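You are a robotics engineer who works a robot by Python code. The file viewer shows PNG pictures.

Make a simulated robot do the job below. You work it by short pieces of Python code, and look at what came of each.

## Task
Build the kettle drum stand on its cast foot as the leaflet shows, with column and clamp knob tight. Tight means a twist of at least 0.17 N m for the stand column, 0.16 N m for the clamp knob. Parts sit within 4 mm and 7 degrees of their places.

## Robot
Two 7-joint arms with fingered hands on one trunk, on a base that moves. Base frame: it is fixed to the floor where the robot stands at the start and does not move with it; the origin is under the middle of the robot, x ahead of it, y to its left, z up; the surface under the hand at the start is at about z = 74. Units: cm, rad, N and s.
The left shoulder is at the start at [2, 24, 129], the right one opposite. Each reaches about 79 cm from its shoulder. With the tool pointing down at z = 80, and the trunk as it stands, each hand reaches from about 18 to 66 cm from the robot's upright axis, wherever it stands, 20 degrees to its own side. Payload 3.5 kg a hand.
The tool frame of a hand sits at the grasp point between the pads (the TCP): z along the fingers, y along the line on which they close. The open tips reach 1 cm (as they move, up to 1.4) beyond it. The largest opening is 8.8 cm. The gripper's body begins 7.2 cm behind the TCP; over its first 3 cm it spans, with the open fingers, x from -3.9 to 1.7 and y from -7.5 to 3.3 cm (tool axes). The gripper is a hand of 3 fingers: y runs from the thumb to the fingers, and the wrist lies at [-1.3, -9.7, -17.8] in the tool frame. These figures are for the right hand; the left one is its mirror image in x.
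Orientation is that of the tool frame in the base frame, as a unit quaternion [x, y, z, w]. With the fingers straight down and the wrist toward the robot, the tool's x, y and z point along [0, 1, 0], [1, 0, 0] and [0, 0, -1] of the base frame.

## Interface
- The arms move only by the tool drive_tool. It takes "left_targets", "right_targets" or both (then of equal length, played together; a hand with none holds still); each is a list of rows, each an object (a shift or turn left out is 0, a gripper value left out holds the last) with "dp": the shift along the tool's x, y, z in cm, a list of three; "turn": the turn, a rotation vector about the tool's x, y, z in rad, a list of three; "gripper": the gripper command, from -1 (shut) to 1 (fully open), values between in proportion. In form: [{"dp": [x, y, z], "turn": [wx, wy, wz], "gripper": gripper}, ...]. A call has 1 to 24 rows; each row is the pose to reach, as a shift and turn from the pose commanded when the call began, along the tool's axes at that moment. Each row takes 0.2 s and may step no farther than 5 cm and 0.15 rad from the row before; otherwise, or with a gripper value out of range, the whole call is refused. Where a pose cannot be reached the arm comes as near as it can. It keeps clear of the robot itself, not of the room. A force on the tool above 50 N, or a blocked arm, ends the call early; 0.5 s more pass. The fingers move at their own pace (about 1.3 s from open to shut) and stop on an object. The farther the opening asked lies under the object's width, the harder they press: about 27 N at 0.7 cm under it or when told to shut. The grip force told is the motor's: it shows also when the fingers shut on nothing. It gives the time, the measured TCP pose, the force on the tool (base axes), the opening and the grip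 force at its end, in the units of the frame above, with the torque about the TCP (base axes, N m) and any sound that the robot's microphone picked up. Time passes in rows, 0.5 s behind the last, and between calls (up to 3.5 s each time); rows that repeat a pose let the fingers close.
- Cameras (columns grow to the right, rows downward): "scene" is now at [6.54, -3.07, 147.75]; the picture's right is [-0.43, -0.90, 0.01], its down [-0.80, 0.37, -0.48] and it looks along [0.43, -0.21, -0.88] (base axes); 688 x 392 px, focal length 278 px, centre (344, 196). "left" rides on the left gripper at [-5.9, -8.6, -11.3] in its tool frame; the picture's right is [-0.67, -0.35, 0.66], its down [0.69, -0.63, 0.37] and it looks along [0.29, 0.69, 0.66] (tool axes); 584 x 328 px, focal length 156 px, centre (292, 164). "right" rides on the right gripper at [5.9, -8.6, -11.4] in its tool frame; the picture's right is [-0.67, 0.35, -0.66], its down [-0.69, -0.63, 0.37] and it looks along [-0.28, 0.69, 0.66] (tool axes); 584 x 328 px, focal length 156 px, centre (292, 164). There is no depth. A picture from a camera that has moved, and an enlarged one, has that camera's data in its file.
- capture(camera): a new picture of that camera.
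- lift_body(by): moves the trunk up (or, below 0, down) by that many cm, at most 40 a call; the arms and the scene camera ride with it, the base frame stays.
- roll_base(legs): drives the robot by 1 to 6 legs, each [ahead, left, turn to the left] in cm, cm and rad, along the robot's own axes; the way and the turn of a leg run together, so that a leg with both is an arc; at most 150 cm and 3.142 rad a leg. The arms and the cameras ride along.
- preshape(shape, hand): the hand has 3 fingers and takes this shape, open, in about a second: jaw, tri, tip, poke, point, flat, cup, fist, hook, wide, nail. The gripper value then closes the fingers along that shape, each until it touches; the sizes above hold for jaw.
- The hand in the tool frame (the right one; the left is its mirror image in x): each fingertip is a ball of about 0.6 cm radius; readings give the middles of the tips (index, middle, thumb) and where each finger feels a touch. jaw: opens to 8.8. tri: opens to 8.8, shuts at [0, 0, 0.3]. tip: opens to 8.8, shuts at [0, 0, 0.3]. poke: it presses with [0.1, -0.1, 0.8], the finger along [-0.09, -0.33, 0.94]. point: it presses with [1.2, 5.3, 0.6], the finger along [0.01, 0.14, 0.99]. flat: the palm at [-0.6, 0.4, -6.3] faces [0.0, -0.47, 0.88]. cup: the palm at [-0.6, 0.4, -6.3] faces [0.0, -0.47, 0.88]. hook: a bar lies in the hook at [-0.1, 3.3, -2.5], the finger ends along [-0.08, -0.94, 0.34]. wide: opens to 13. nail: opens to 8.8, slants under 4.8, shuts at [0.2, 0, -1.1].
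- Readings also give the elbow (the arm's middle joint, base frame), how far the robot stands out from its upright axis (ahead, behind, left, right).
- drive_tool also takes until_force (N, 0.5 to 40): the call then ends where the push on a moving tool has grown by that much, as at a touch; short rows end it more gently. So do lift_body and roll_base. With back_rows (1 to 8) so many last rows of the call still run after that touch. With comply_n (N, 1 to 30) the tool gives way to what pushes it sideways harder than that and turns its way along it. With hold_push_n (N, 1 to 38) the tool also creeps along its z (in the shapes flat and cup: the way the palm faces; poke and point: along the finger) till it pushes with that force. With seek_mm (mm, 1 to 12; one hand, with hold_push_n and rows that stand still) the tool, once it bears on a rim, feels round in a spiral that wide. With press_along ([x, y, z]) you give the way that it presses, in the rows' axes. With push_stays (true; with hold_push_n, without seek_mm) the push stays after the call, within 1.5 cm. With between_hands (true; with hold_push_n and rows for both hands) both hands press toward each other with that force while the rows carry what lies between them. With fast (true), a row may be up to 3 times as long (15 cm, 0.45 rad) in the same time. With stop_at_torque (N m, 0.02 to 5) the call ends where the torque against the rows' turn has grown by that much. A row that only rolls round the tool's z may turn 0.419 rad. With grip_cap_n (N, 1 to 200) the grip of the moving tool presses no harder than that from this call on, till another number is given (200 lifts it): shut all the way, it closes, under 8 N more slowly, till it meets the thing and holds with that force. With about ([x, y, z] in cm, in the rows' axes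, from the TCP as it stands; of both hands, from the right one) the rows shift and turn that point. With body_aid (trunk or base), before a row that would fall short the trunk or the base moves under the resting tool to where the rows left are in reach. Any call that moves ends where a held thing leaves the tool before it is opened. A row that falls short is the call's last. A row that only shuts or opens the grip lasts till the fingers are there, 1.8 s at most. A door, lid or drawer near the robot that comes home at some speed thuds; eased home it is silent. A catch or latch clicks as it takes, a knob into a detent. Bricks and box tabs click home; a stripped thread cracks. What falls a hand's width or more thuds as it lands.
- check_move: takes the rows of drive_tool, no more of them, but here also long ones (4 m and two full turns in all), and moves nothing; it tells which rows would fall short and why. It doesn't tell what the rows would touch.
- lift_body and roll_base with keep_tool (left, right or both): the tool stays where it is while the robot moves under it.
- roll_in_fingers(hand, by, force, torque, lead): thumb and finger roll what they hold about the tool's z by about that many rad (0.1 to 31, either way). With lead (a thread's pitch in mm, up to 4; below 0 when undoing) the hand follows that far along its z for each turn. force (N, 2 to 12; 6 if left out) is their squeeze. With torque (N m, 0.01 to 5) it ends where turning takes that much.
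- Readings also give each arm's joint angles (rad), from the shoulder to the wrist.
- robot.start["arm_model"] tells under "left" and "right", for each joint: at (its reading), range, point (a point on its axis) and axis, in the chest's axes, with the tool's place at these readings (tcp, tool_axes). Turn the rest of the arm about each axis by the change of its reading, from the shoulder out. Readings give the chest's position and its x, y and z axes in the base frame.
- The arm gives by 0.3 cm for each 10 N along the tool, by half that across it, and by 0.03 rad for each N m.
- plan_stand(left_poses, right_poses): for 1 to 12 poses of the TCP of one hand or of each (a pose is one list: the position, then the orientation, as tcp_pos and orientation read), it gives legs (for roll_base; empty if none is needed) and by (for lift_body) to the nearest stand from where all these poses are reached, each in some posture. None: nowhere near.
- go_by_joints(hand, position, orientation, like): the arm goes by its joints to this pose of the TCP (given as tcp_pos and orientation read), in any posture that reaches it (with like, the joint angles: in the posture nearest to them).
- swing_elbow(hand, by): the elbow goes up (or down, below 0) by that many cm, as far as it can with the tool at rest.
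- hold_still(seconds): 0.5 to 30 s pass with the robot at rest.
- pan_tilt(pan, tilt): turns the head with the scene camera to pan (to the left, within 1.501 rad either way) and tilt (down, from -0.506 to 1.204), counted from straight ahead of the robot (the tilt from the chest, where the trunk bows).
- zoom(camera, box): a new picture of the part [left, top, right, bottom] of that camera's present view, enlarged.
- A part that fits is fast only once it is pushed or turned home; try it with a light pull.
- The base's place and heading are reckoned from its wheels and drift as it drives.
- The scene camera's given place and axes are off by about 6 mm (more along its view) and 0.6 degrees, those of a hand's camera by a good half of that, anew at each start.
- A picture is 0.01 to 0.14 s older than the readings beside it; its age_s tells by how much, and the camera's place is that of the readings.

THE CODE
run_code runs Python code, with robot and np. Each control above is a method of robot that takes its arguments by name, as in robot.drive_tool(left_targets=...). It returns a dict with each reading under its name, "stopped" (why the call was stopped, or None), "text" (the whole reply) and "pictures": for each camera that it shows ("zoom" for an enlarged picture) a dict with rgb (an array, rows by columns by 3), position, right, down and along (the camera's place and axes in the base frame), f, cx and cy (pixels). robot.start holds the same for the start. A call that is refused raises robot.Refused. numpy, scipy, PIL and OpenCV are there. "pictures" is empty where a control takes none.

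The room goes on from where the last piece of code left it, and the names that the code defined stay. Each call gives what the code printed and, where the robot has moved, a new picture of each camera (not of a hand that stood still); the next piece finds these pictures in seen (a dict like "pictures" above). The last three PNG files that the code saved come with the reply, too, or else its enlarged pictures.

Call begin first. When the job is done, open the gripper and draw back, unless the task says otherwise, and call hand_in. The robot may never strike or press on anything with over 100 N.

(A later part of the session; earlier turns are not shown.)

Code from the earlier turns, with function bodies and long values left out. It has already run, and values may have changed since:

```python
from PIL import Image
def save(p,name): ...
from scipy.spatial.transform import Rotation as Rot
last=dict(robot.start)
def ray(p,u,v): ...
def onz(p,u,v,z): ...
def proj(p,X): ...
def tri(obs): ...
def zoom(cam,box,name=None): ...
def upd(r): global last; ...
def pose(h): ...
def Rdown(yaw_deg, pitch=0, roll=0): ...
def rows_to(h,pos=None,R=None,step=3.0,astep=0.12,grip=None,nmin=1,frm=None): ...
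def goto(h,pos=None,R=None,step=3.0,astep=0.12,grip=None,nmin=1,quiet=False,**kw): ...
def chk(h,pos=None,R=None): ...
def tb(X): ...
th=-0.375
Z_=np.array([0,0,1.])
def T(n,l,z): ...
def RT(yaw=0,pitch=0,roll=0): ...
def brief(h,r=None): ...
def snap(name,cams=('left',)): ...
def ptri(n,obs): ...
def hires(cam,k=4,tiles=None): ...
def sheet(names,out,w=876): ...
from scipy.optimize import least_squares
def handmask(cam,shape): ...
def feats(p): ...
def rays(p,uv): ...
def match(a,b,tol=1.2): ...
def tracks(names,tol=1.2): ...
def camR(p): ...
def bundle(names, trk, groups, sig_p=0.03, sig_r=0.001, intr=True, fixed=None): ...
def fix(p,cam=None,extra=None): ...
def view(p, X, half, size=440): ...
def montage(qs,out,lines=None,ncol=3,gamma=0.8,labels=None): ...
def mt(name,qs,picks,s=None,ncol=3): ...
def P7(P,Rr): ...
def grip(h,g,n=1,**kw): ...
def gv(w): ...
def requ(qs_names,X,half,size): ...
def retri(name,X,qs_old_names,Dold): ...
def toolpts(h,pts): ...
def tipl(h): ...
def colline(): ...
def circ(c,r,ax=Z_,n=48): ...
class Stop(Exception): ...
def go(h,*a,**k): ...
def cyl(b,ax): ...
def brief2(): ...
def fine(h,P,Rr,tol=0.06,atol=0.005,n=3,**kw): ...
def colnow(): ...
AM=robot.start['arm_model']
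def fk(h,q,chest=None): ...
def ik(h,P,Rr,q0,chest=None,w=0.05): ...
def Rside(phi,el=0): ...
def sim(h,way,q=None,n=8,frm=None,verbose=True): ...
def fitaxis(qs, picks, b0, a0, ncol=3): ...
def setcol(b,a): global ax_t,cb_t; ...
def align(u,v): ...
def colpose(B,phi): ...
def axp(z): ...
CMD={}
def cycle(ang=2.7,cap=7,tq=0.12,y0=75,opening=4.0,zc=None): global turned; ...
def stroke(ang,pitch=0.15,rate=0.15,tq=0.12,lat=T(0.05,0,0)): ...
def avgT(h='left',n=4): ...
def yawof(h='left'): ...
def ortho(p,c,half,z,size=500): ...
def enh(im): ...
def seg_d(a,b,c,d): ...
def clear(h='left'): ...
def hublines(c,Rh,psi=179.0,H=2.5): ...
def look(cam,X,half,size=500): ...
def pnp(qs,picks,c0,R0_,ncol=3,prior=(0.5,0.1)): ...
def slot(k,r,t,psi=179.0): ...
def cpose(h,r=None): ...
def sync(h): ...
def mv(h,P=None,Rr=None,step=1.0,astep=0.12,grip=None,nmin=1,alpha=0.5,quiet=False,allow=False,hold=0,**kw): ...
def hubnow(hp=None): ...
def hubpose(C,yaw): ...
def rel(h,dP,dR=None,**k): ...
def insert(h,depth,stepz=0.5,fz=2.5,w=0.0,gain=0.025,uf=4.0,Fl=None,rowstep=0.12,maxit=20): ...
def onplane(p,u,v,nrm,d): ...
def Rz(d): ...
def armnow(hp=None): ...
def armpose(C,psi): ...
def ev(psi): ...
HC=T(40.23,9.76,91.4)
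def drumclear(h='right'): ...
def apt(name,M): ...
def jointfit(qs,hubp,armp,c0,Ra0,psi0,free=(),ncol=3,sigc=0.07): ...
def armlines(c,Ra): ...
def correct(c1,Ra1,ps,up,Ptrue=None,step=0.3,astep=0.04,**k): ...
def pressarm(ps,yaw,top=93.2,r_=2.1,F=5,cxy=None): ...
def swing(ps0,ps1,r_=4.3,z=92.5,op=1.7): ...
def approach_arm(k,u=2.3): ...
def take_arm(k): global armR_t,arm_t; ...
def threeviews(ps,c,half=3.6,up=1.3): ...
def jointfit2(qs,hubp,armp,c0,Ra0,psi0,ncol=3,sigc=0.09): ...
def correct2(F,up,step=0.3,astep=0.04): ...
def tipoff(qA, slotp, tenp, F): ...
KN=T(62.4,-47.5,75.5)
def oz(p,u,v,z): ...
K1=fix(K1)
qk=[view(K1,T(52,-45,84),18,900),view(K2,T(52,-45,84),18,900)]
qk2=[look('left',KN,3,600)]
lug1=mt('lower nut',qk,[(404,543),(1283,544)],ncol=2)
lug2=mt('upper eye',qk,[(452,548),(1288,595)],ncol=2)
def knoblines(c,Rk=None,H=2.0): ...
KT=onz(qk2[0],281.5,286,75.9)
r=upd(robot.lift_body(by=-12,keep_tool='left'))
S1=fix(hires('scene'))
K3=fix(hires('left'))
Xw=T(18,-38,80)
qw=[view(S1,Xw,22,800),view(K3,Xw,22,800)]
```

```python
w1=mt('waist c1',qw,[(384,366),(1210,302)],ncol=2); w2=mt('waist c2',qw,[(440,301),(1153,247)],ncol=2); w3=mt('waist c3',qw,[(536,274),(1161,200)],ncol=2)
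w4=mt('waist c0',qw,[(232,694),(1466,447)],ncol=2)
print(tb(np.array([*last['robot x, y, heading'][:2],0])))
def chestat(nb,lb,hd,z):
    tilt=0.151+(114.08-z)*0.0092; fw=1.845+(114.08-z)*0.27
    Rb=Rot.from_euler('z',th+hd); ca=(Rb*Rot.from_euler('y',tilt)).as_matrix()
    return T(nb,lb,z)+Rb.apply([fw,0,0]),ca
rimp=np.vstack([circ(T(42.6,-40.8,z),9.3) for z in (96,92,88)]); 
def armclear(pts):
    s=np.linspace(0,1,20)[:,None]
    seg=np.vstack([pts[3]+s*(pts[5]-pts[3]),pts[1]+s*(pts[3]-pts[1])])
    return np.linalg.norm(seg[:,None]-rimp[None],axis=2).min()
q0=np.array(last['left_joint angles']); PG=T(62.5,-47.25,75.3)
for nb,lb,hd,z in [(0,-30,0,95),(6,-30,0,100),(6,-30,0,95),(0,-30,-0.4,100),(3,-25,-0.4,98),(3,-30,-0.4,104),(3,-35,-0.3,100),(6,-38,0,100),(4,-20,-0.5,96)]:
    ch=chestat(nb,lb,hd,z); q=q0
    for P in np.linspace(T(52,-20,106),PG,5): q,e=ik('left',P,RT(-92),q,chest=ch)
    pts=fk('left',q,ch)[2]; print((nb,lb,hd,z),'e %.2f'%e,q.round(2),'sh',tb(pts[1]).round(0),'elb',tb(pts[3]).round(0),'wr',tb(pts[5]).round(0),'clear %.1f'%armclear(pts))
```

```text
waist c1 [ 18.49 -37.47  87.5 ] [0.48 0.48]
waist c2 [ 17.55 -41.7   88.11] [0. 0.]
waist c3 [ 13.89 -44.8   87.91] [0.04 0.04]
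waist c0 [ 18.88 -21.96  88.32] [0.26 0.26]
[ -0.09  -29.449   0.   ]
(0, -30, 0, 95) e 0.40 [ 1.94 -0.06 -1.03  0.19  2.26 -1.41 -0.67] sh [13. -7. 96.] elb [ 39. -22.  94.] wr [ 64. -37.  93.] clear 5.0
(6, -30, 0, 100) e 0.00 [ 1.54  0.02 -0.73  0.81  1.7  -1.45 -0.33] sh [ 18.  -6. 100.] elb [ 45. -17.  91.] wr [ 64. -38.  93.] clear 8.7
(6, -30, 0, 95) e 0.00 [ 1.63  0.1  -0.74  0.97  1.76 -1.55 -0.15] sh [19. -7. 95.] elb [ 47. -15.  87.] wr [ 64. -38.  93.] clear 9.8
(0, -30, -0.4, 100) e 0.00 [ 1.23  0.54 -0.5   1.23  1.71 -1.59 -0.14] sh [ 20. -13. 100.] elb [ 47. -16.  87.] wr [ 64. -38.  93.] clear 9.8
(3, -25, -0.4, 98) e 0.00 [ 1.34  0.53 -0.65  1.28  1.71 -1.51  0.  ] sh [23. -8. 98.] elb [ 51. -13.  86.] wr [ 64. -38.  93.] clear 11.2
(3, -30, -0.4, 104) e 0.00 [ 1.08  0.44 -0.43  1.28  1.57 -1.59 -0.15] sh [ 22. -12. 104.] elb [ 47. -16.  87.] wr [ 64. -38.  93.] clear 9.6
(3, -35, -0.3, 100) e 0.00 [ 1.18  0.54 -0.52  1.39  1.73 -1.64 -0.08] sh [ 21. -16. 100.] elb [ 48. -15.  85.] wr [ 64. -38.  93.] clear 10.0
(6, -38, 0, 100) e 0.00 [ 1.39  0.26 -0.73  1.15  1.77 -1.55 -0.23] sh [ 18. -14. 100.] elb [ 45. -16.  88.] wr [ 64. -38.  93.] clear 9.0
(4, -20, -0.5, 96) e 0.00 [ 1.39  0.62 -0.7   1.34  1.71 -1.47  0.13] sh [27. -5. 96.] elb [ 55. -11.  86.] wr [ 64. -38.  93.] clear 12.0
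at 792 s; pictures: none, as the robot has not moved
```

```python
print('stack foot',tb(onz(qw[1],230,470,0)).round(0), tb(onz(qw[1],335,395,0)).round(0))
def ikz(P,Rr,q0,ch,ze):
    rg=np.array(AM['left']['range'])
    def f(q):
        p,r,pts=fk('left',q,ch); return np.concatenate([p-P,20*(Rr.inv()*r).as_rotvec(),0.02*(q-q0),[0.2*(pts[3][2]-ze)]])
    s=least_squares(f,q0,bounds=(rg[:,0]+.03,rg[:,1]-.03),max_nfev=80); return s.x,np.linalg.norm(s.fun[:6])
for nb,lb,hd,z in [(0,-30,-0.4,104),(2,-30,-0.4,108),(2,-30,-0.3,104),(2,-30,-0.5,110),(2,-30,-0.5,114),(2,-25,-0.5,106)]:
    ch=chestat(nb,lb,hd,z); q=q0
    for P in np.linspace(T(52,-20,106),PG,5): q,e=ik('left',P,RT(-92),q,chest=ch)
    print((nb,lb,hd,z),'sh',tb(fk('left',q,ch)[2][1]).round(0))
    for ze in (None,94,99):
        if ze: q,e=ikz(PG,RT(-92),q,ch,ze)
        pts=fk('left',q,ch)[2]; print('    e %.2f'%e,q.round(2),'elb',tb(pts[3]).round(0),'clear %.1f'%armclear(pts))
```

```text
stack foot [ -13. -104.    0.] [ -37. -105.    0.]
(0, -30, -0.4, 104) sh [ 19. -12. 104.]
    e 0.00 [ 1.16  0.45 -0.46  1.1   1.62 -1.54 -0.27] elb [ 45. -17.  89.] clear 8.7
    e 0.00 [ 1.31  0.64 -0.9   1.11  1.88 -1.23 -0.33] elb [ 47. -14.  94.] clear 10.2
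    e 0.00 [ 1.49  0.73 -1.3   1.12  2.15 -0.97 -0.45] elb [ 49. -14.  99.] clear 10.5
(2, -30, -0.4, 108) sh [ 20. -12. 108.]
    e 0.00 [ 1.06  0.36 -0.4   1.07  1.51 -1.5  -0.35] elb [ 44. -17.  91.] clear 8.3
    e 0.00 [ 1.15  0.52 -0.74  1.07  1.71 -1.27 -0.36] elb [ 46. -15.  94.] clear 9.7
    e 0.00 [ 1.32  0.64 -1.16  1.08  1.99 -0.99 -0.44] elb [ 49. -14.  99.] clear 10.5
(2, -30, -0.3, 104) sh [ 19. -10. 104.]
    e 0.00 [ 1.24  0.35 -0.57  1.05  1.63 -1.48 -0.29] elb [ 45. -16.  90.] clear 9.0
    e 0.00 [ 1.37  0.5  -0.94  1.05  1.86 -1.23 -0.33] elb [ 47. -14.  94.] clear 10.2
    e 0.00 [ 1.55  0.59 -1.34  1.06  2.15 -0.97 -0.45] elb [ 49. -14.  99.] clear 10.5
(2, -30, -0.5, 110) sh [ 21. -13. 110.]
    e 0.00 [ 0.89  0.34 -0.16  1.15  1.39 -1.6  -0.37] elb [ 43. -19.  90.] clear 7.4
    e 0.00 [ 1.    0.59 -0.63  1.15  1.66 -1.28 -0.35] elb [ 47. -15.  94.] clear 9.8
    e 0.00 [ 1.16  0.74 -1.04  1.16  1.89 -0.99 -0.41] elb [ 49. -14.  99.] clear 10.7
(2, -30, -0.5, 114) sh [ 20. -13. 114.]
    e 0.00 [ 0.89  0.29 -0.17  0.94  1.34 -1.46 -0.55] elb [ 42. -20.  94.] clear 6.8
    e 0.00 [ 0.89  0.26 -0.12  0.94  1.3  -1.48 -0.56] elb [ 41. -20.  94.] clear 6.5
    e 0.00 [ 1.03  0.56 -0.81  0.95  1.77 -1.09 -0.54] elb [ 46. -16.  99.] clear 9.2
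(2, -25, -0.5, 106) sh [ 22.  -9. 106.]
    e 0.00 [ 1.07  0.41 -0.38  1.13  1.49 -1.51 -0.23] elb [ 46. -15.  89.] clear 9.5
    e 0.00 [ 1.21  0.62 -0.83  1.14  1.74 -1.2  -0.24] elb [ 50. -13.  94.] clear 11.0
    e 0.00 [ 1.39  0.73 -1.23  1.15  1.98 -0.94 -0.32] elb [ 51. -13.  99.] clear 11.4
at 792 s; pictures: none, as the robot has not moved
```

```python
r=upd(robot.roll_base(legs=[[2,0,0],[0,0,-0.4]],keep_tool='both')); sync('left'); sync('right'); brief('left',r); brief('right',r)
print(r['robot x, y, heading'],tb(r['chest position']),r['stands out'])
r=upd(robot.lift_body(by=-8,keep_tool='both')); sync('left'); sync('right'); brief('left',r); brief('right',r)
print(r['robot x, y, heading'],tb(r['chest position']),[tb(a).round(3) for a in r['chest axes']],r['stands out'],r['trunk travel left (down, up)'])
def ac(): 
    pts=fk('left',last['left_joint angles'])[2]; print('   elbow',tb(pts[3]).round(0),'wrist',tb(pts[5]).round(0),'drum clear %.1f'%armclear(pts),np.round(last['left_joint angles'],2))
ac()
```

```text
left t 796.1 T-pos [ 52.197 -19.711 106.05 ] yaw -92.4 z [ 0.    -0.002 -1.   ] F [-0.1 -0.5  0.3] T [-0.01 -0.02 -0.01] open 8.66 gf 0.1 elb [ 39.  10. 109.] stop: None
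right t 796.1 T-pos [ 51.944 -54.835 122.15 ] yaw 10.1 z [ 0.808  0.139 -0.573] F [ 0.7 -0.1 -0.2] T [ 0.02 -0.02  0.  ] open 1.48 gf 0.1 elb [ 15. -80. 114.] stop: None
[-8.92, -28.4, -0.782] [  3.74  -30.306 114.08 ] [58.4, 26.0, 58.9, 48.2]
left t 798.0 T-pos [ 52.16  -19.726 106.23 ] yaw -92.4 z [ 0.    -0.002 -1.   ] F [ 0.1  0.1 -0.4] T [ 0.01 -0.01  0.  ] open 8.66 gf 0.0 elb [ 42.  10. 107.] stop: None
right t 798.0 T-pos [ 51.934 -54.753 122.23 ] yaw 10.1 z [ 0.808  0.139 -0.573] F [-0.5 -0.6 -0.4] T [-0.01 -0.01  0.  ] open 1.48 gf 0.0 elb [ 19. -81. 111.] stop: None
[-8.92, -28.4, -0.782] [  6.728 -31.645 105.53 ] [array([ 0.887, -0.382, -0.26 ]), array([ 0.396,  0.918, -0.001]), array([ 0.239, -0.102,  0.966])] [58.3, 26.0, 59.3, 47.6] [-13.8, 31.7]
   elbow [ 42.  10. 107.] wrist [ 54. -10. 124.] drum clear 28.1 [ 0.91  1.54  0.06  1.95  2.75 -1.92  0.25]
at 798 s; pictures: scene
```

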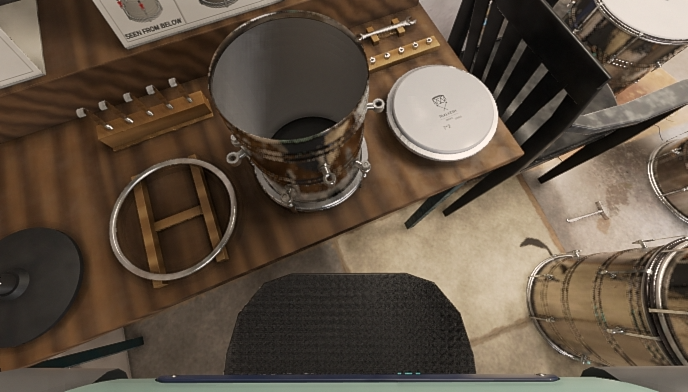

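```python
standp=np.array([axp(94.1)]+[HC+10.8*ev(p_)+Z_*5.9 for p_ in (174,54,-66)])
def ac(q=None):
    q=last['left_joint angles'] if q is None else q
    pts=fk('left',q)[2]; s=np.linspace(0,1,20)[:,None]
    seg=np.vstack([pts[3]+s*(pts[5]-pts[3]),pts[1]+s*(pts[3]-pts[1])])
    sc=np.linalg.norm(seg[:,None]-standp[None],axis=2).min(); dcl=armclear(pts)
    print('   elbow',tb(pts[3]).round(0),'wrist',tb(pts[5]).round(0),'drum %.1f stand %.1f'%(dcl,sc),np.round(q,2)); return dcl,sc
ac()
for P in [T(54,-24,107),T(56,-29,107),T(58,-34,107),T(60.5,-40,106),T(62.5,-46,103)]:
    mv('left',P,RT(-95),step=1.2,until_force=8); d_,s_=ac()
    if s_<8.5 or d_<8: break
```

```text
elbow [ 42.  10. 107.] wrist [ 54. -10. 124.] drum 28.1 stand 12.9 [ 0.91  1.54  0.06  1.95  2.75 -1.92  0.25]
left t 801.0 P [ 53.93 -24.11 106.87] err [-0.07 -0.11 -0.13] [0.1 0.2 0.1] F [-0.4 -0.1  0.3] open 8.66 gf 0.0 elb [ 45.   6. 108.] stop: 
   elbow [ 46.   6. 107.] wrist [ 56. -14. 125.] drum 27.8 stand 10.5 [ 1.21  1.41 -0.21  1.87  2.7  -1.96  0.3 ]
left t 803.7 P [ 56.02 -29.1  106.91] err [ 0.02 -0.1  -0.09] [ 0.  -0.1  0.1] F [ 0.1  0.3 -0.1] open 8.66 gf 0.0 elb [ 48.   1. 107.] stop: 
   elbow [ 49.   1. 107.] wrist [ 58. -19. 125.] drum 27.3 stand 9.5 [ 1.38  1.25 -0.36  1.77  2.59 -1.98  0.35]
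left t 806.3 P [ 58.03 -34.06 106.99] err [ 0.03 -0.06 -0.01] [-0.1 -0.1  0.1] F [-0.2 -0.2  0. ] open 8.66 gf 0.1 elb [ 50.  -4. 107.] stop: 
   elbow [ 51.  -4. 107.] wrist [ 60. -24. 125.] drum 26.0 stand 11.0 [ 1.51  1.1  -0.46  1.64  2.48 -1.99  0.36]
left t 809.5 P [ 60.39 -39.98 105.91] err [-0.11  0.02 -0.09] [0.  0.  0.1] F [-0.1  0.8 -0.8] open 8.66 gf 0.1 elb [ 51. -10. 107.] stop: 
   elbow [ 52. -10. 107.] wrist [ 62. -30. 124.] drum 23.0 stand 13.9 [ 1.6   0.92 -0.52  1.45  2.35 -2.    0.32]
left t 813.5 P [ 62.6  -46.04 103.22] err [ 0.1  -0.04  0.22] [-0.  0. -0.] F [-0.8 -0.1 -0.3] open 8.66 gf 0.1 elb [ 52. -15. 106.] stop: 
   elbow [ 52. -16. 106.] wrist [ 65. -36. 121.] drum 19.4 stand 17.0 [ 1.64  0.73 -0.56  1.24  2.18 -1.93  0.21]
at 813 s; pictures: scene, left
```

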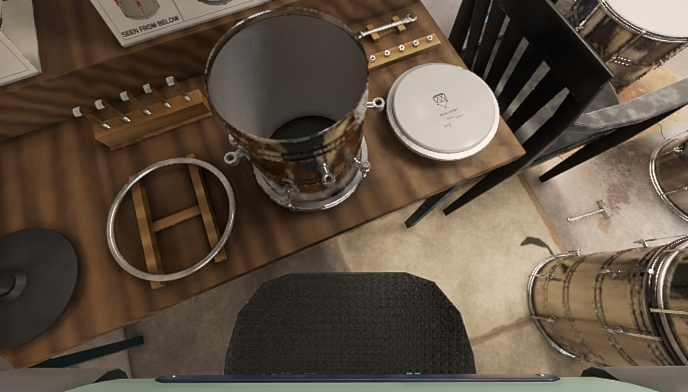

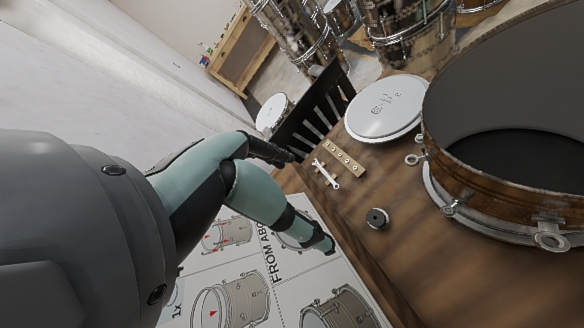

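```python
upd(robot.pan_tilt(pan=0.2,tilt=0.45))
K4=fix(hires('left'))
qk=[view(K4,KT,3,600),view(K4,T(55,-42,86),14,600)]
ln=knoblines(KT,H=1.8)+[circ(T(42.6,-40.8,96),9.3),[lug1],[lug2],np.array([T(68.6,-60,83.4),T(68.6,-30,83.4)]),np.array([T(68.6,-60,74.1),T(68.6,-30,74.1)])]
montage(qk,'a.png',lines=ln)
```

```text
at 815 s; pictures: scene, a.png
```

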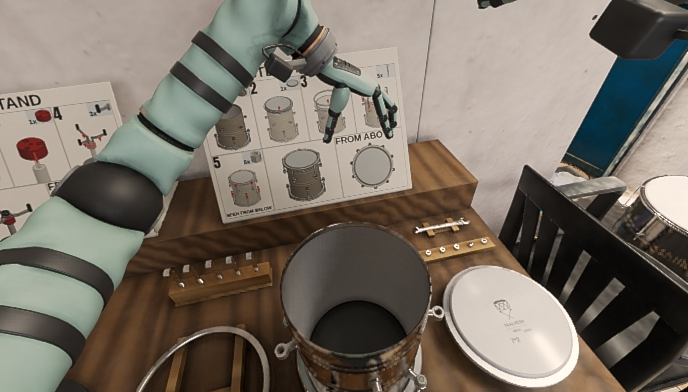

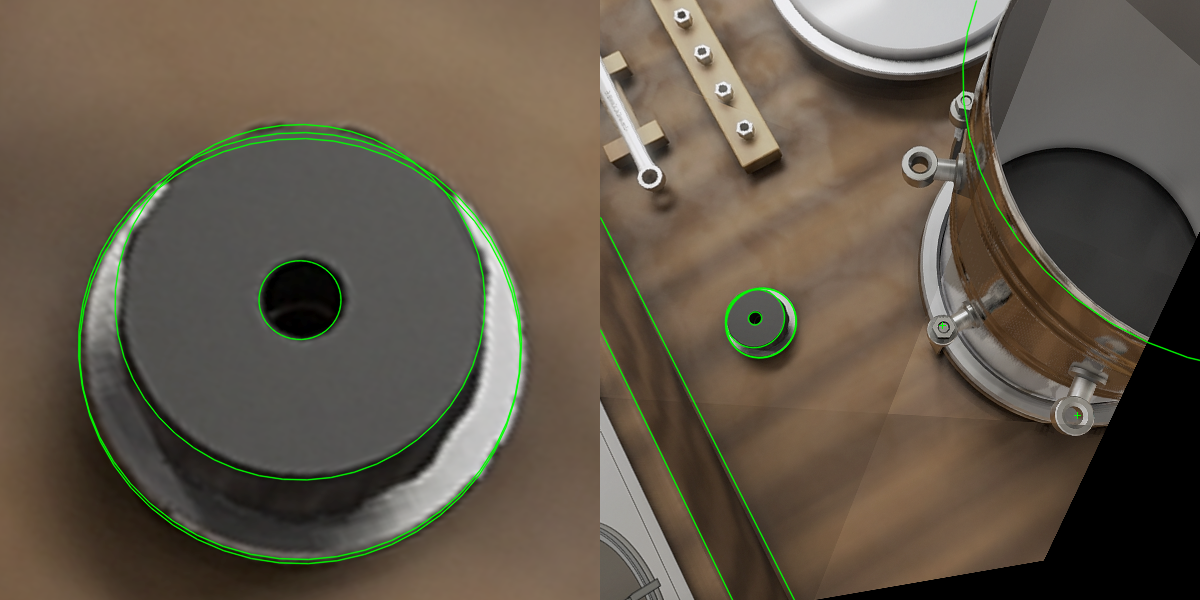

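```python
KT=onz(qk[0],305.5,298.5,75.9); print(tb(KT))
grip('left',gv(5.6))
for z in (97,92,87):
    mv('left',np.r_[KT[:2],z]+T(0.5,0,0),RT(-96),step=1.0,until_force=5); d_,s_=ac()
    if d_<8: break
Xcam=CMD['left'][0]+CMD['left'][1].apply([-5.9,-8.6,-11.3]); print(tb(Xcam))
montage([look('scene',Xcam,14,700),look('left',KT,3,700)],'a.png')
```

```text
[ 62.439 -47.293  75.9  ]
left t 819.1 P [ 62.9  -47.2   96.87] err [-0.04  0.1  -0.13] [0.1 0.1 0.1] F [-0.2  0.7 -0.1] open 5.71 gf 0.1 elb [ 51. -16. 102.] stop: 
   elbow [ 52. -16. 102.] wrist [ 65. -38. 115.] drum 16.5 stand 15.9 [ 1.52  0.68 -0.56  1.26  2.06 -1.84  0.1 ]
left t 821.5 P [ 62.89 -47.31  92.1 ] err [-0.05 -0.02  0.1 ] [0.1 0.1 0.1] F [-0.2 -0.8  0.1] open 5.71 gf 0.0 elb [ 51. -15.  98.] stop: 
   elbow [ 51. -16.  98.] wrist [ 65. -38. 110.] drum 14.3 stand 15.0 [ 1.42  0.64 -0.53  1.3   1.96 -1.78  0.05]
left t 824.0 P [ 63.01 -47.45  86.98] err [ 0.07 -0.16 -0.02] [0. 0. 0.] F [-0.5  0.   0.3] open 5.71 gf 0.1 elb [ 50. -15.  95.] stop: 
   elbow [ 50. -15.  95.] wrist [ 65. -38. 105.] drum 12.3 stand 14.5 [ 1.32  0.61 -0.53  1.3   1.87 -1.7  -0.04]
[ 58.008 -38.208  98.294]
at 824 s; pictures: scene, left, a.png
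```

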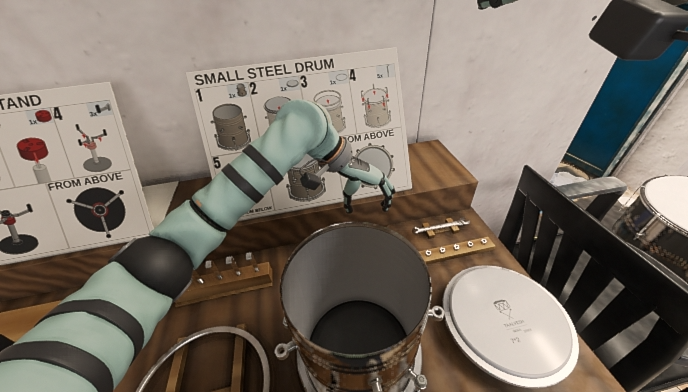

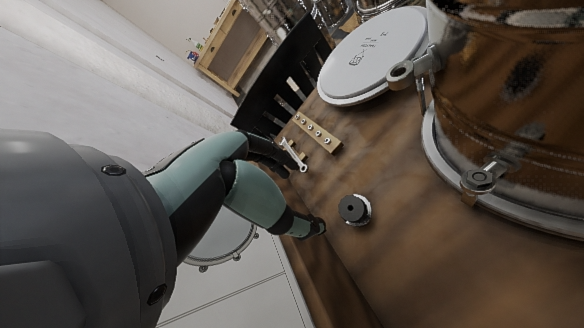

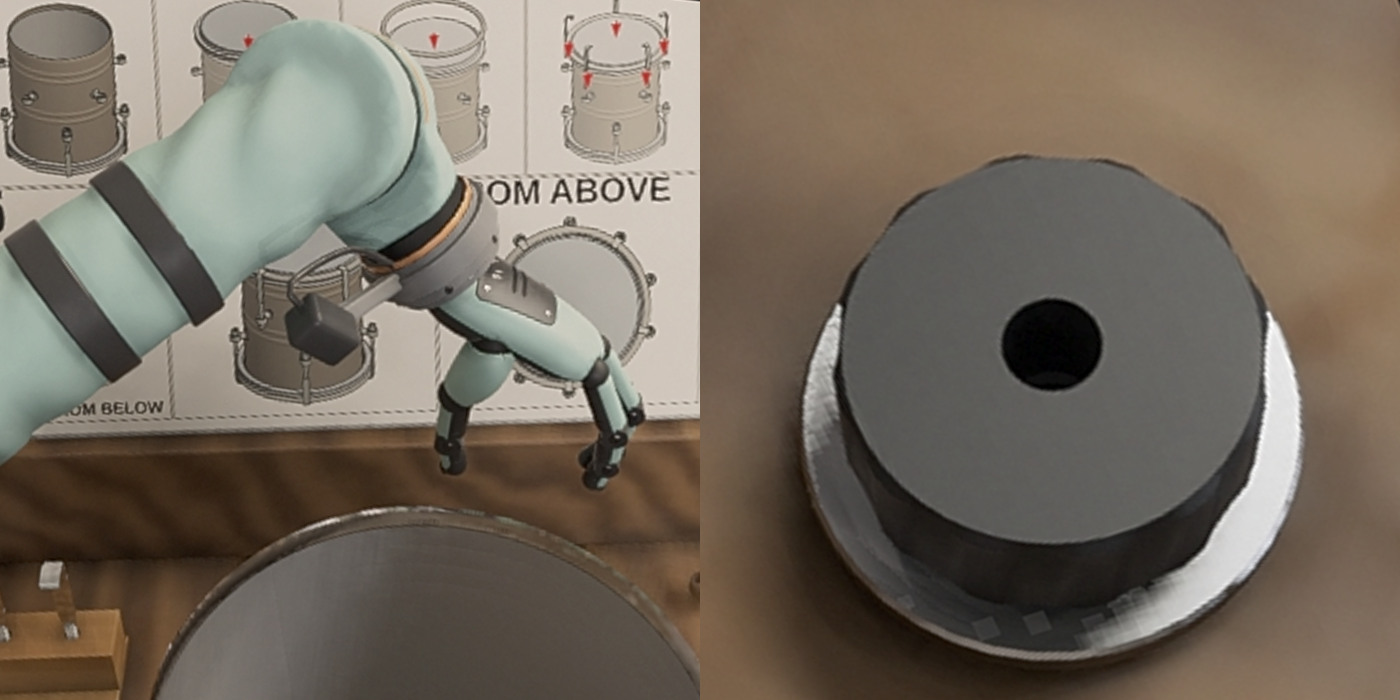

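```python
q5=look('left',KT,3,700); KT=onz(q5,352.5,344.5,75.9); print(tb(KT))
r=upd(robot.swing_elbow(hand='left',by=5)); sync('left'); ac()
for z in (83,79):
    mv('left',np.r_[KT[:2],z],RT(-93),step=0.7,until_force=3); d_,s_=ac()
    if d_<8: break
qq=look('left',KT,4,700)
montage([qq,look('scene',Xcam-Z_*6,14,700)],'a.png',lines=knoblines(KT,H=1.8))
print(last['left_fingertips'])
```

```text
[ 62.442 -47.349  75.9  ]
   elbow [ 52. -13. 100.] wrist [ 65. -38. 105.] drum 14.1 stand 13.4 [ 1.45  0.77 -0.87  1.31  2.02 -1.41 -0.14]
left t 827.0 P [ 62.55 -47.22  82.96] err [ 0.11  0.13 -0.04] [-0.3  0.2 -0.1] F [-0.2  0.2  1.1] open 5.71 gf 0.0 elb [ 51. -12.  98.] stop: 
   elbow [ 51. -12.  98.] wrist [ 64. -38. 101.] drum 12.3 stand 12.4 [ 1.37  0.76 -0.88  1.35  1.92 -1.32 -0.12]
left t 829.0 P [ 62.45 -47.28  78.99] err [ 0.01  0.07 -0.01] [-0.2  0.2 -0.1] F [-0.5  0.4 -0.3] open 5.71 gf 0.1 elb [ 50. -12.  96.] stop: 
   elbow [ 51. -12.  96.] wrist [ 64. -38.  97.] drum 11.4 stand 12.3 [ 1.31  0.72 -0.88  1.31  1.86 -1.26 -0.18]
[[-0.78, 3.44, 0.3], [0.62, 3.39, 0.32], [0.0, -3.38, 0.28]]
at 829 s; pictures: scene, left, a.png
```

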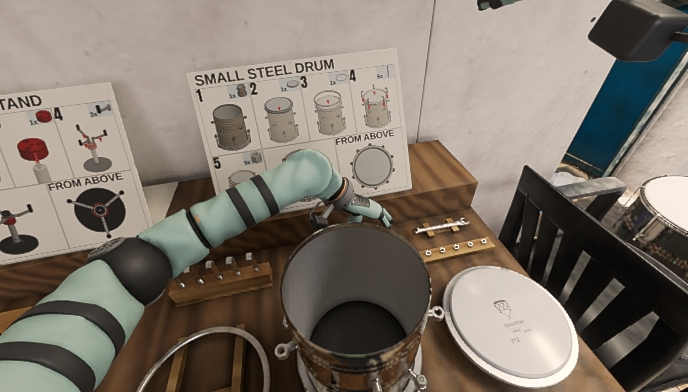

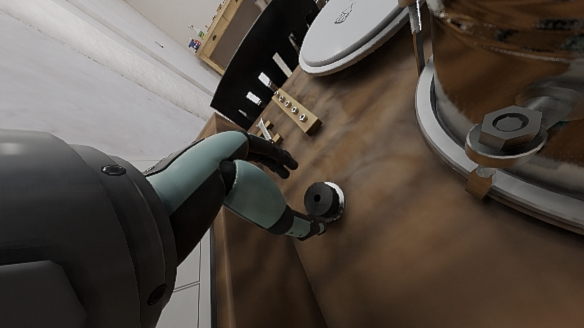

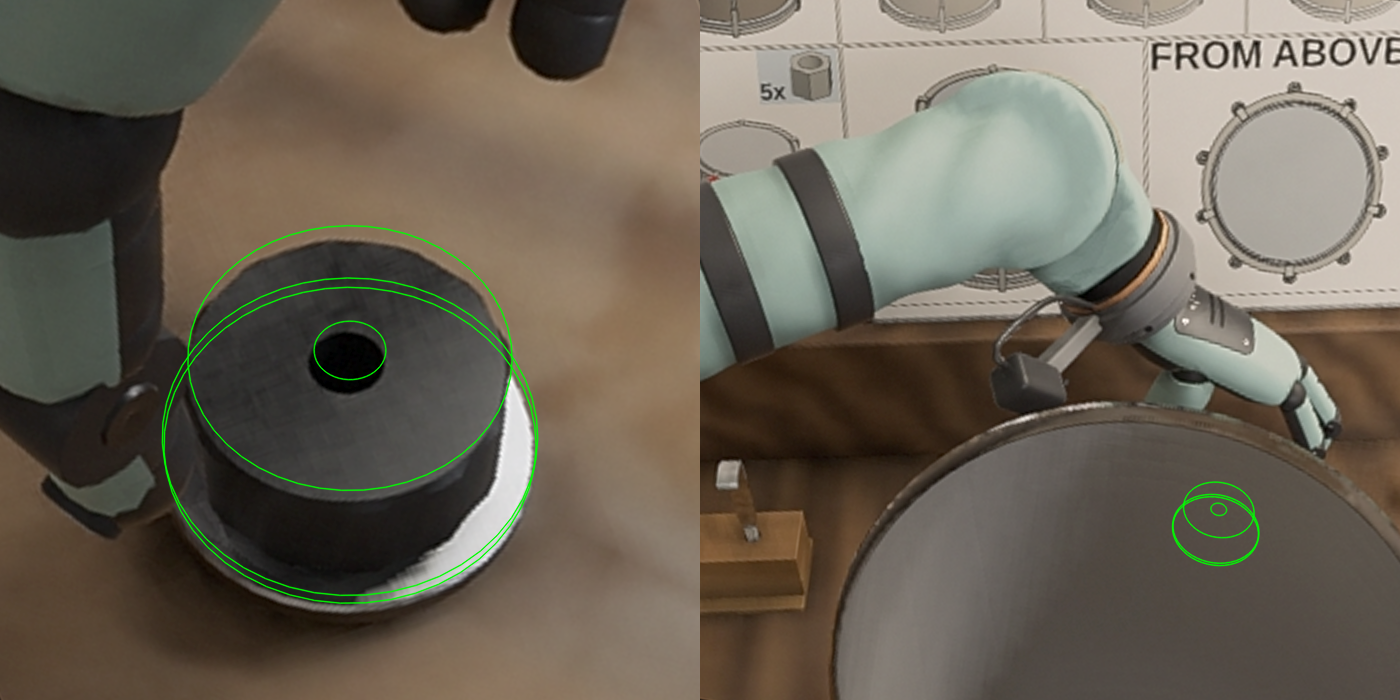

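```python
K_=ptri('knob',[(q5,352.5,344.5),(qq,346.5,363),(qk[0],305.5,298.5)])
KT=onz(qq,346.5,363,75.8); print(tb(KT))
mv('left',np.r_[KT[:2],77.0],RT(-93),step=0.5,until_force=2.5); ac()
mv('left',np.r_[KT[:2],75.55],RT(-93),step=0.25,until_force=2.0); ac()
qq2=look('left',KT,4,700)
montage([qq2],'a.png',lines=knoblines(KT,H=1.8))
```

```text
knob [ 62.49 -47.41  75.57] [0.06 0.04 0.03]
[ 62.421 -47.232  75.8  ]
left t 830.2 P [ 62.42 -47.35  76.93] err [ 0.   -0.12 -0.07] [0.3 0.1 0.3] F [-0.3 -0.3 -1. ] open 5.71 gf 0.1 elb [ 50. -13.  95.] stop: 
   elbow [ 50. -13.  95.] wrist [ 64. -38.  95.] drum 11.2 stand 12.5 [ 1.29  0.7  -0.89  1.29  1.83 -1.23 -0.2 ]
left t 831.8 P [ 62.44 -47.21  75.65] err [0.02 0.02 0.1 ] [0.2 0.1 0.3] F [-0.5  0.8 -0.3] open 5.71 gf 0.0 elb [ 50. -13.  94.] stop: 
   elbow [ 50. -13.  94.] wrist [ 64. -38.  94.] drum 11.2 stand 12.6 [ 1.26  0.69 -0.89  1.27  1.81 -1.21 -0.23]
at 832 s; pictures: scene, left, a.png
```

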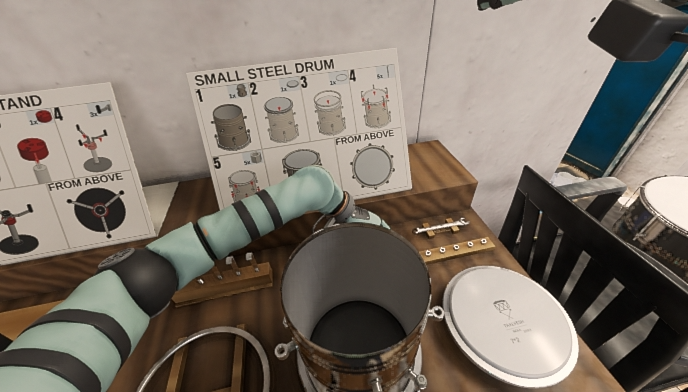

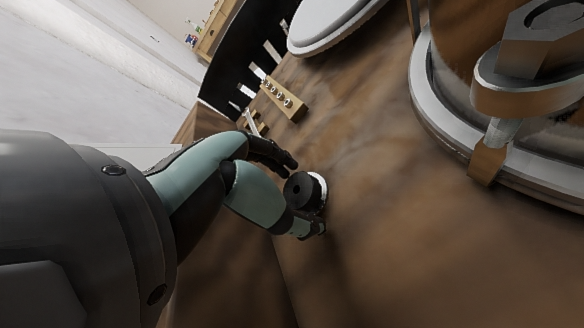

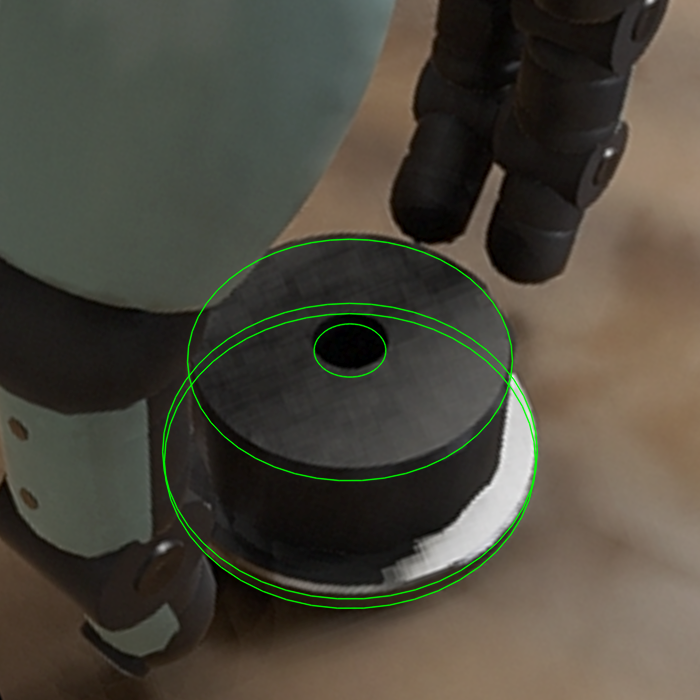

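```python
rel('left',-Z_*0.17,step=0.1,until_force=2.0)
grip('left',gv(4.4))
r=grip('left',-1,grip_cap_n=7); brief('left',r); print(r['left_fingertips'],r.get('left_touch'))
qa=look('left',CMD['left'][0],3.2,600)
rel('left',Z_*2.5,step=0.3,until_force=4); print(last['left_fingertips'],last.get('left_touch'))
qb=look('left',CMD['left'][0],3.2,600)
montage([qa,qb],'a.png')
```

```text
left t 832.6 P [ 62.39 -47.28  75.48] err [-0.05 -0.06  0.05] [0.  0.1 0.2] F [-0.1  0.1  0.5] open 5.71 gf 0.1 elb [ 50. -12.  94.] stop: 
left t 835.2 T-pos [ 62.56  -47.185  75.53 ] yaw -92.6 z [-0.002  0.002 -1.   ] F [-0.1 -1.1 -0.3] T [0.02 0.01 0.  ] open 3.22 gf 5.5 elb [ 50. -12.  94.] stop: None
   >> left_touch: [[-0.62, 1.75, 0.33], [0.53, 1.83, 0.35], [0.07, -1.86, 0.33]]
[[-0.66, 2.2, 0.3], [0.63, 2.26, 0.29], [-0.02, -2.27, 0.3]] [[-0.62, 1.75, 0.33], [0.53, 1.83, 0.35], [0.07, -1.86, 0.33]]
left t 837.4 P [ 62.49 -47.18  77.81] err [ 0.06  0.05 -0.11] [-0.1  0.1 -0.2] F [0.4 0.9 0.2] open 3.23 gf 5.2 elb [ 50. -12.  95.] stop: 
[[-0.66, 2.2, 0.3], [0.63, 2.26, 0.29], [-0.02, -2.27, 0.3]] [[-0.53, 1.77, 0.35], [0.49, 1.83, 0.3], [0.08, -1.77, 0.32]]
at 837 s; pictures: scene, left, a.png
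```

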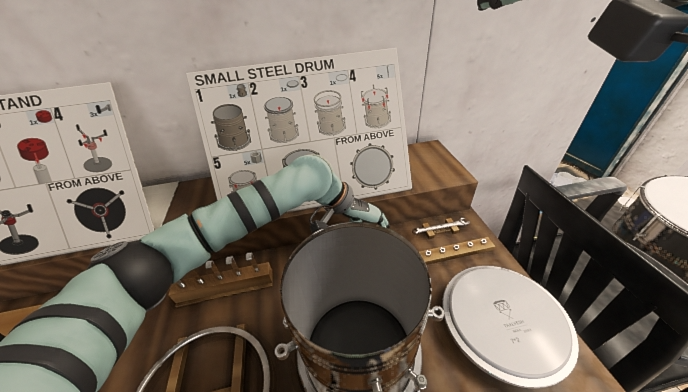

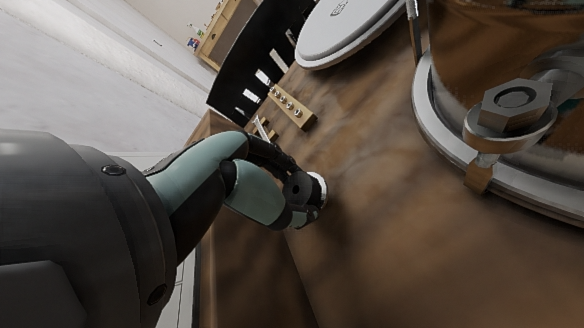

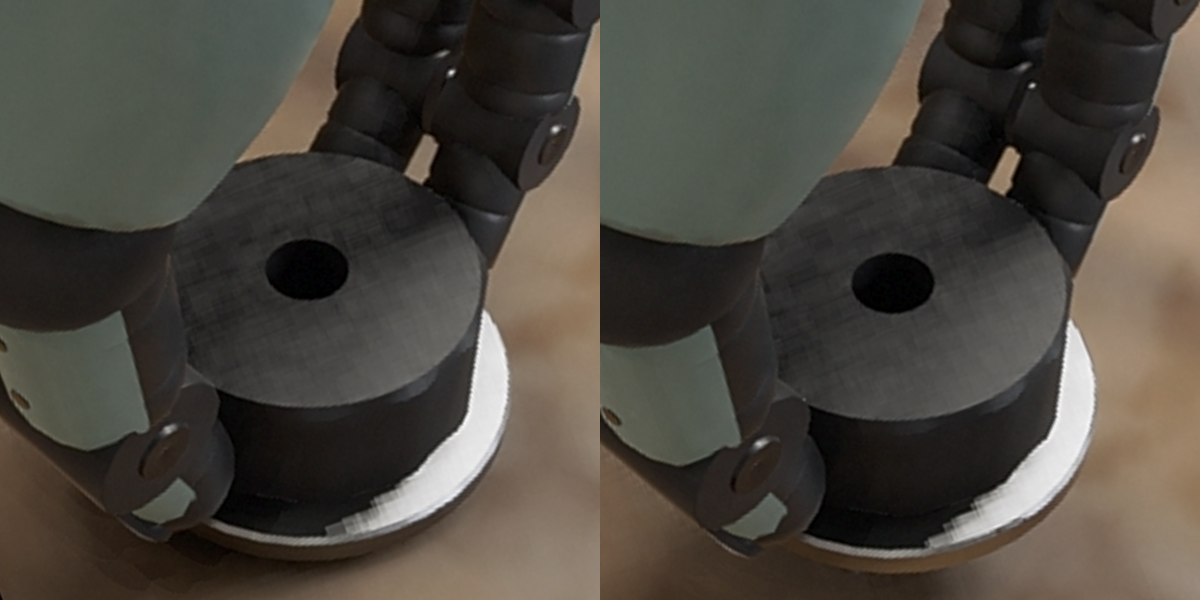

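```python
KB=[247,158,357,220]
knobref=zoom('left',KB)
p_=CMD['left'][0].copy()
for z in (84,92,101,106):
    mv('left',np.r_[p_[:2],z]+T(0.3,0,0),RT(-95),step=0.8,until_force=5); d_,s_=ac()
mv('left',T(58,-34,107),RT(-95),step=0.8); ac()
kn=zoom('left',KB)
Image.fromarray(np.hstack([knobref['rgb'],kn['rgb']])).save('a.png')
```

```text
left t 840.2 P [ 62.6  -47.3   84.08] err [-0.13 -0.08  0.08] [-0.  -0.1 -0.1] F [ 0.4 -0.2 -0.2] open 3.23 gf 5.3 elb [ 51. -12.  98.] stop: 
   elbow [ 51. -12.  98.] wrist [ 65. -38. 102.] drum 12.8 stand 12.7 [ 1.39  0.76 -0.86  1.33  1.96 -1.36 -0.14]
left t 843.8 P [ 62.85 -47.1   91.98] err [ 0.12  0.12 -0.02] [-0.1 -0.1  0. ] F [-0.4  0.9 -0.7] open 3.23 gf 5.3 elb [ 52. -13. 103.] stop: 
   elbow [ 52. -13. 103.] wrist [ 65. -37. 110.] drum 16.7 stand 14.0 [ 1.54  0.81 -0.87  1.33  2.1  -1.48 -0.04]
left t 847.9 P [ 62.6  -47.16 101.11] err [-0.14  0.06  0.11] [-0.1 -0.2 -0.1] F [-0.3 -0.4 -1.2] open 3.23 gf 5.6 elb [ 52. -14. 108.] stop: 
   elbow [ 52. -14. 108.] wrist [ 65. -37. 119.] drum 21.2 stand 17.0 [ 1.73  0.83 -0.86  1.24  2.25 -1.65  0.05]
left t 850.2 P [ 62.67 -47.26 105.87] err [-0.06 -0.04 -0.13] [ 0.   0.  -0.1] F [ 0.3 -0.7 -1.2] open 3.23 gf 5.2 elb [ 51. -15. 111.] stop: 
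   elbow [ 52. -15. 111.] wrist [ 65. -37. 124.] drum 21.8 stand 19.0 [ 1.84  0.81 -0.86  1.14  2.34 -1.75  0.08]
left t 854.4 P [ 58.12 -33.87 106.83] err [ 0.12  0.13 -0.17] [0.  0.3 0.1] F [-0.   0.1 -0.7] open 3.23 gf 5.7 elb [ 49.  -1. 111.] stop: 
   elbow [ 50.  -1. 111.] wrist [ 60. -24. 125.] drum 27.0 stand 13.0 [ 1.66  1.25 -0.74  1.64  2.54 -1.76  0.18]
at 854 s; pictures: scene, left, a.png
```

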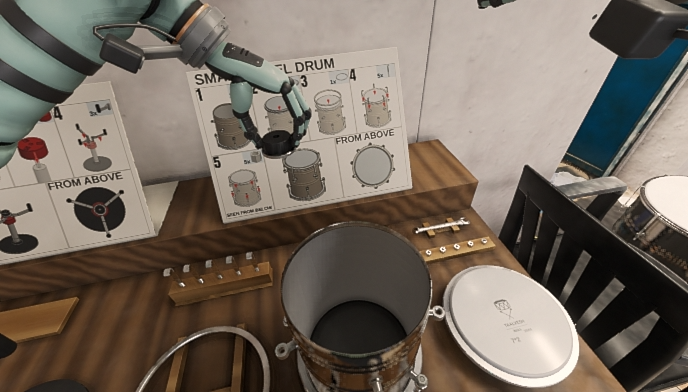

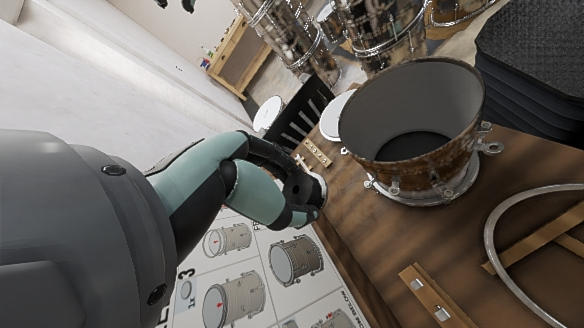

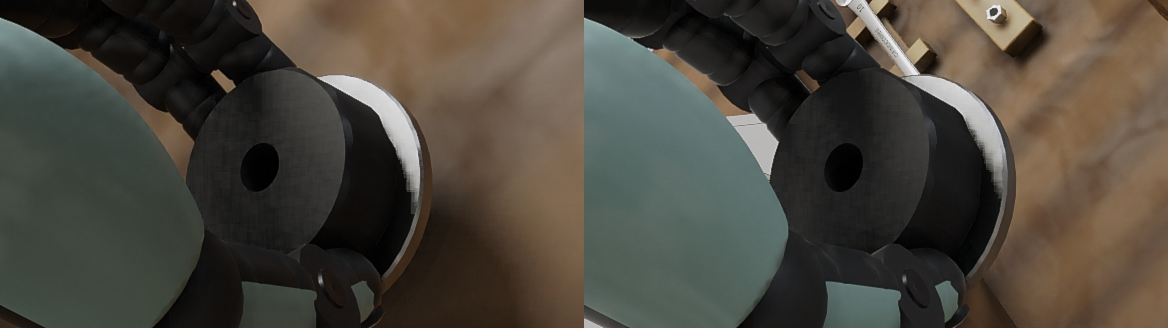

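```python
r=upd(robot.lift_body(by=8,keep_tool='both')); sync('left'); sync('right'); brief('left',r); ac()
mv('left',T(52,-20,107),RT(-92),step=0.8); ac()
r=upd(robot.roll_base(legs=[[0,0,0.4],[-2,0,0]],keep_tool='both')); sync('left'); sync('right'); brief('left',r); brief('right',r); ac()
print(r['robot x, y, heading'],tb(r['chest position']),[tb(a).round(3) for a in r['chest axes']],r['stands out'])
r=upd(robot.lift_body(by=12,keep_tool='left')); sync('left'); sync('right'); brief('left',r); brief('right',r); ac()
r=upd(robot.roll_base(legs=[[0,15,0]],keep_tool='left')); sync('left'); sync('right'); brief('left',r); brief('right',r); ac()
print(r['robot x, y, heading'],tb(r['chest position']),[tb(a).round(3) for a in r['chest axes']],r['stands out'])
upd(robot.pan_tilt(pan=0.35,tilt=1.0))
kn=zoom('left',KB)
Image.fromarray(np.hstack([knobref['rgb'],kn['rgb']])).save('a.png')
```

```text
left t 856.3 T-pos [ 58.179 -33.789 106.78 ] yaw -95.0 z [-0.004 -0.003 -1.   ] F [-0.9 -0.2 -0.4] T [-0.   -0.05  0.02] open 3.21 gf 5.7 elb [ 47.  -0. 116.] stop: None
   >> left_touch: [[-0.6, 1.92, 0.33], [0.48, 1.83, 0.31], [-0.01, -1.73, 0.3]]
   elbow [ 47.  -0. 116.] wrist [ 60. -24. 125.] drum 31.6 stand 18.3 [ 1.38  1.16 -0.8   1.62  2.35 -1.56 -0.02]
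left t 861.1 P [ 51.98 -19.8  107.1 ] err [-0.02  0.2   0.1 ] [ 0.3  0.2 -0.3] F [ 0.6 -0.7 -0.8] open 3.27 gf 5.7 elb [ 36.  13. 120.] stop: 
   elbow [ 37.  13. 120.] wrist [ 54. -10. 125.] drum 34.4 stand 21.7 [ 1.    1.71 -0.57  1.98  2.6  -1.39 -0.24]
left t 865.8 T-pos [ 52.16 -19.78 106.88] yaw -91.9 z [-0.001 -0.004 -1.   ] F [-1.1  0.3  0.3] T [ 0.04  0.01 -0.04] open 3.28 gf 4.6 elb [ 34.   9. 115.] stop: None
   >> left_touch: [[-0.63, 1.82, 0.25], [0.61, 1.81, 0.35], [-0.02, -1.76, 0.24]]
right t 865.8 T-pos [ 52.383 -54.748 122.03 ] yaw 10.3 z [ 0.804  0.144 -0.577] F [0.2 0.3 1.2] T [-0.05 -0.01 -0.01] open 1.48 gf 0.1 elb [ 16. -82. 119.] stop: None
   >> left_touch: [[-0.63, 1.82, 0.25], [0.61, 1.81, 0.35], [-0.02, -1.76, 0.24]]
   elbow [ 35.   9. 115.] wrist [ 54. -10. 125.] drum 37.1 stand 18.3 [ 1.48  0.93 -0.83  1.52  2.46 -1.7  -0.16]
[-11.02, -27.55, -0.384] [  2.215 -29.789 113.96 ] [array([ 0.988, -0.007, -0.154]), array([0.007, 1.   , 0.   ]), array([ 0.154, -0.002,  0.988])] [59.0, 26.4, 46.3, 59.0]
left t 868.2 T-pos [ 52.007 -19.775 106.84 ] yaw -91.9 z [ 0.001 -0.004 -1.   ] F [-0.7 -0.7 -0.7] T [ 0.01 -0.02  0.  ] open 3.28 gf 5.1 elb [ 31.   7. 121.] stop: None
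   >> left_touch: [[-0.59, 1.8, 0.29], [0.47, 1.83, 0.31], [0.04, -1.81, 0.19]]
right t 868.2 T-pos [ 52.191 -54.834 133.91 ] yaw 10.3 z [ 0.804  0.144 -0.577] F [-0.2 -0.5  0.9] T [0.01 0.   0.02] open 1.48 gf 0.1 elb [ 17. -80. 123.] stop: None
   >> left_touch: [[-0.59, 1.8, 0.29], [0.47, 1.83, 0.31], [0.04, -1.81, 0.19]]
   elbow [ 31.   7. 121.] wrist [ 54. -10. 125.] drum 37.0 stand 23.9 [ 1.18  0.76 -0.88  1.37  2.24 -1.55 -0.42]
left t 871.6 T-pos [ 52.006 -20.045 106.97 ] yaw -91.7 z [ 0.    -0.002 -1.   ] F [ 0.3  0.3 -0.4] T [ 0.02 -0.    0.  ] open 3.28 gf 4.6 elb [ 34.  11. 122.] stop: None
   >> left_touch: [[-0.6, 1.8, 0.29], [0.52, 1.83, 0.33], [0.07, -1.75, 0.18]]
right t 871.6 T-pos [ 52.38  -40.026 134.01 ] yaw 10.4 z [ 0.805  0.143 -0.576] F [-0.5 -1.   0.4] T [-0.02 -0.03 -0.03] open 1.48 gf 0.0 elb [ 18. -66. 123.] stop: None
   >> left_touch: [[-0.6, 1.8, 0.29], [0.52, 1.83, 0.33], [0.07, -1.75, 0.18]]
   elbow [ 34.  11. 121.] wrist [ 54. -10. 125.] drum 36.9 stand 24.6 [ 1.34  0.41 -0.96  1.15  2.08 -1.44 -0.3 ]
[-5.25, -14.15, -0.381] [ -1.266 -15.157 126.02 ] [array([ 0.999, -0.004, -0.042]), array([0.004, 1.   , 0.001]), array([ 0.042, -0.001,  0.999])] [58.8, 26.4, 33.3, 57.9]
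at 873 s; pictures: scene, right, left, a.png
```

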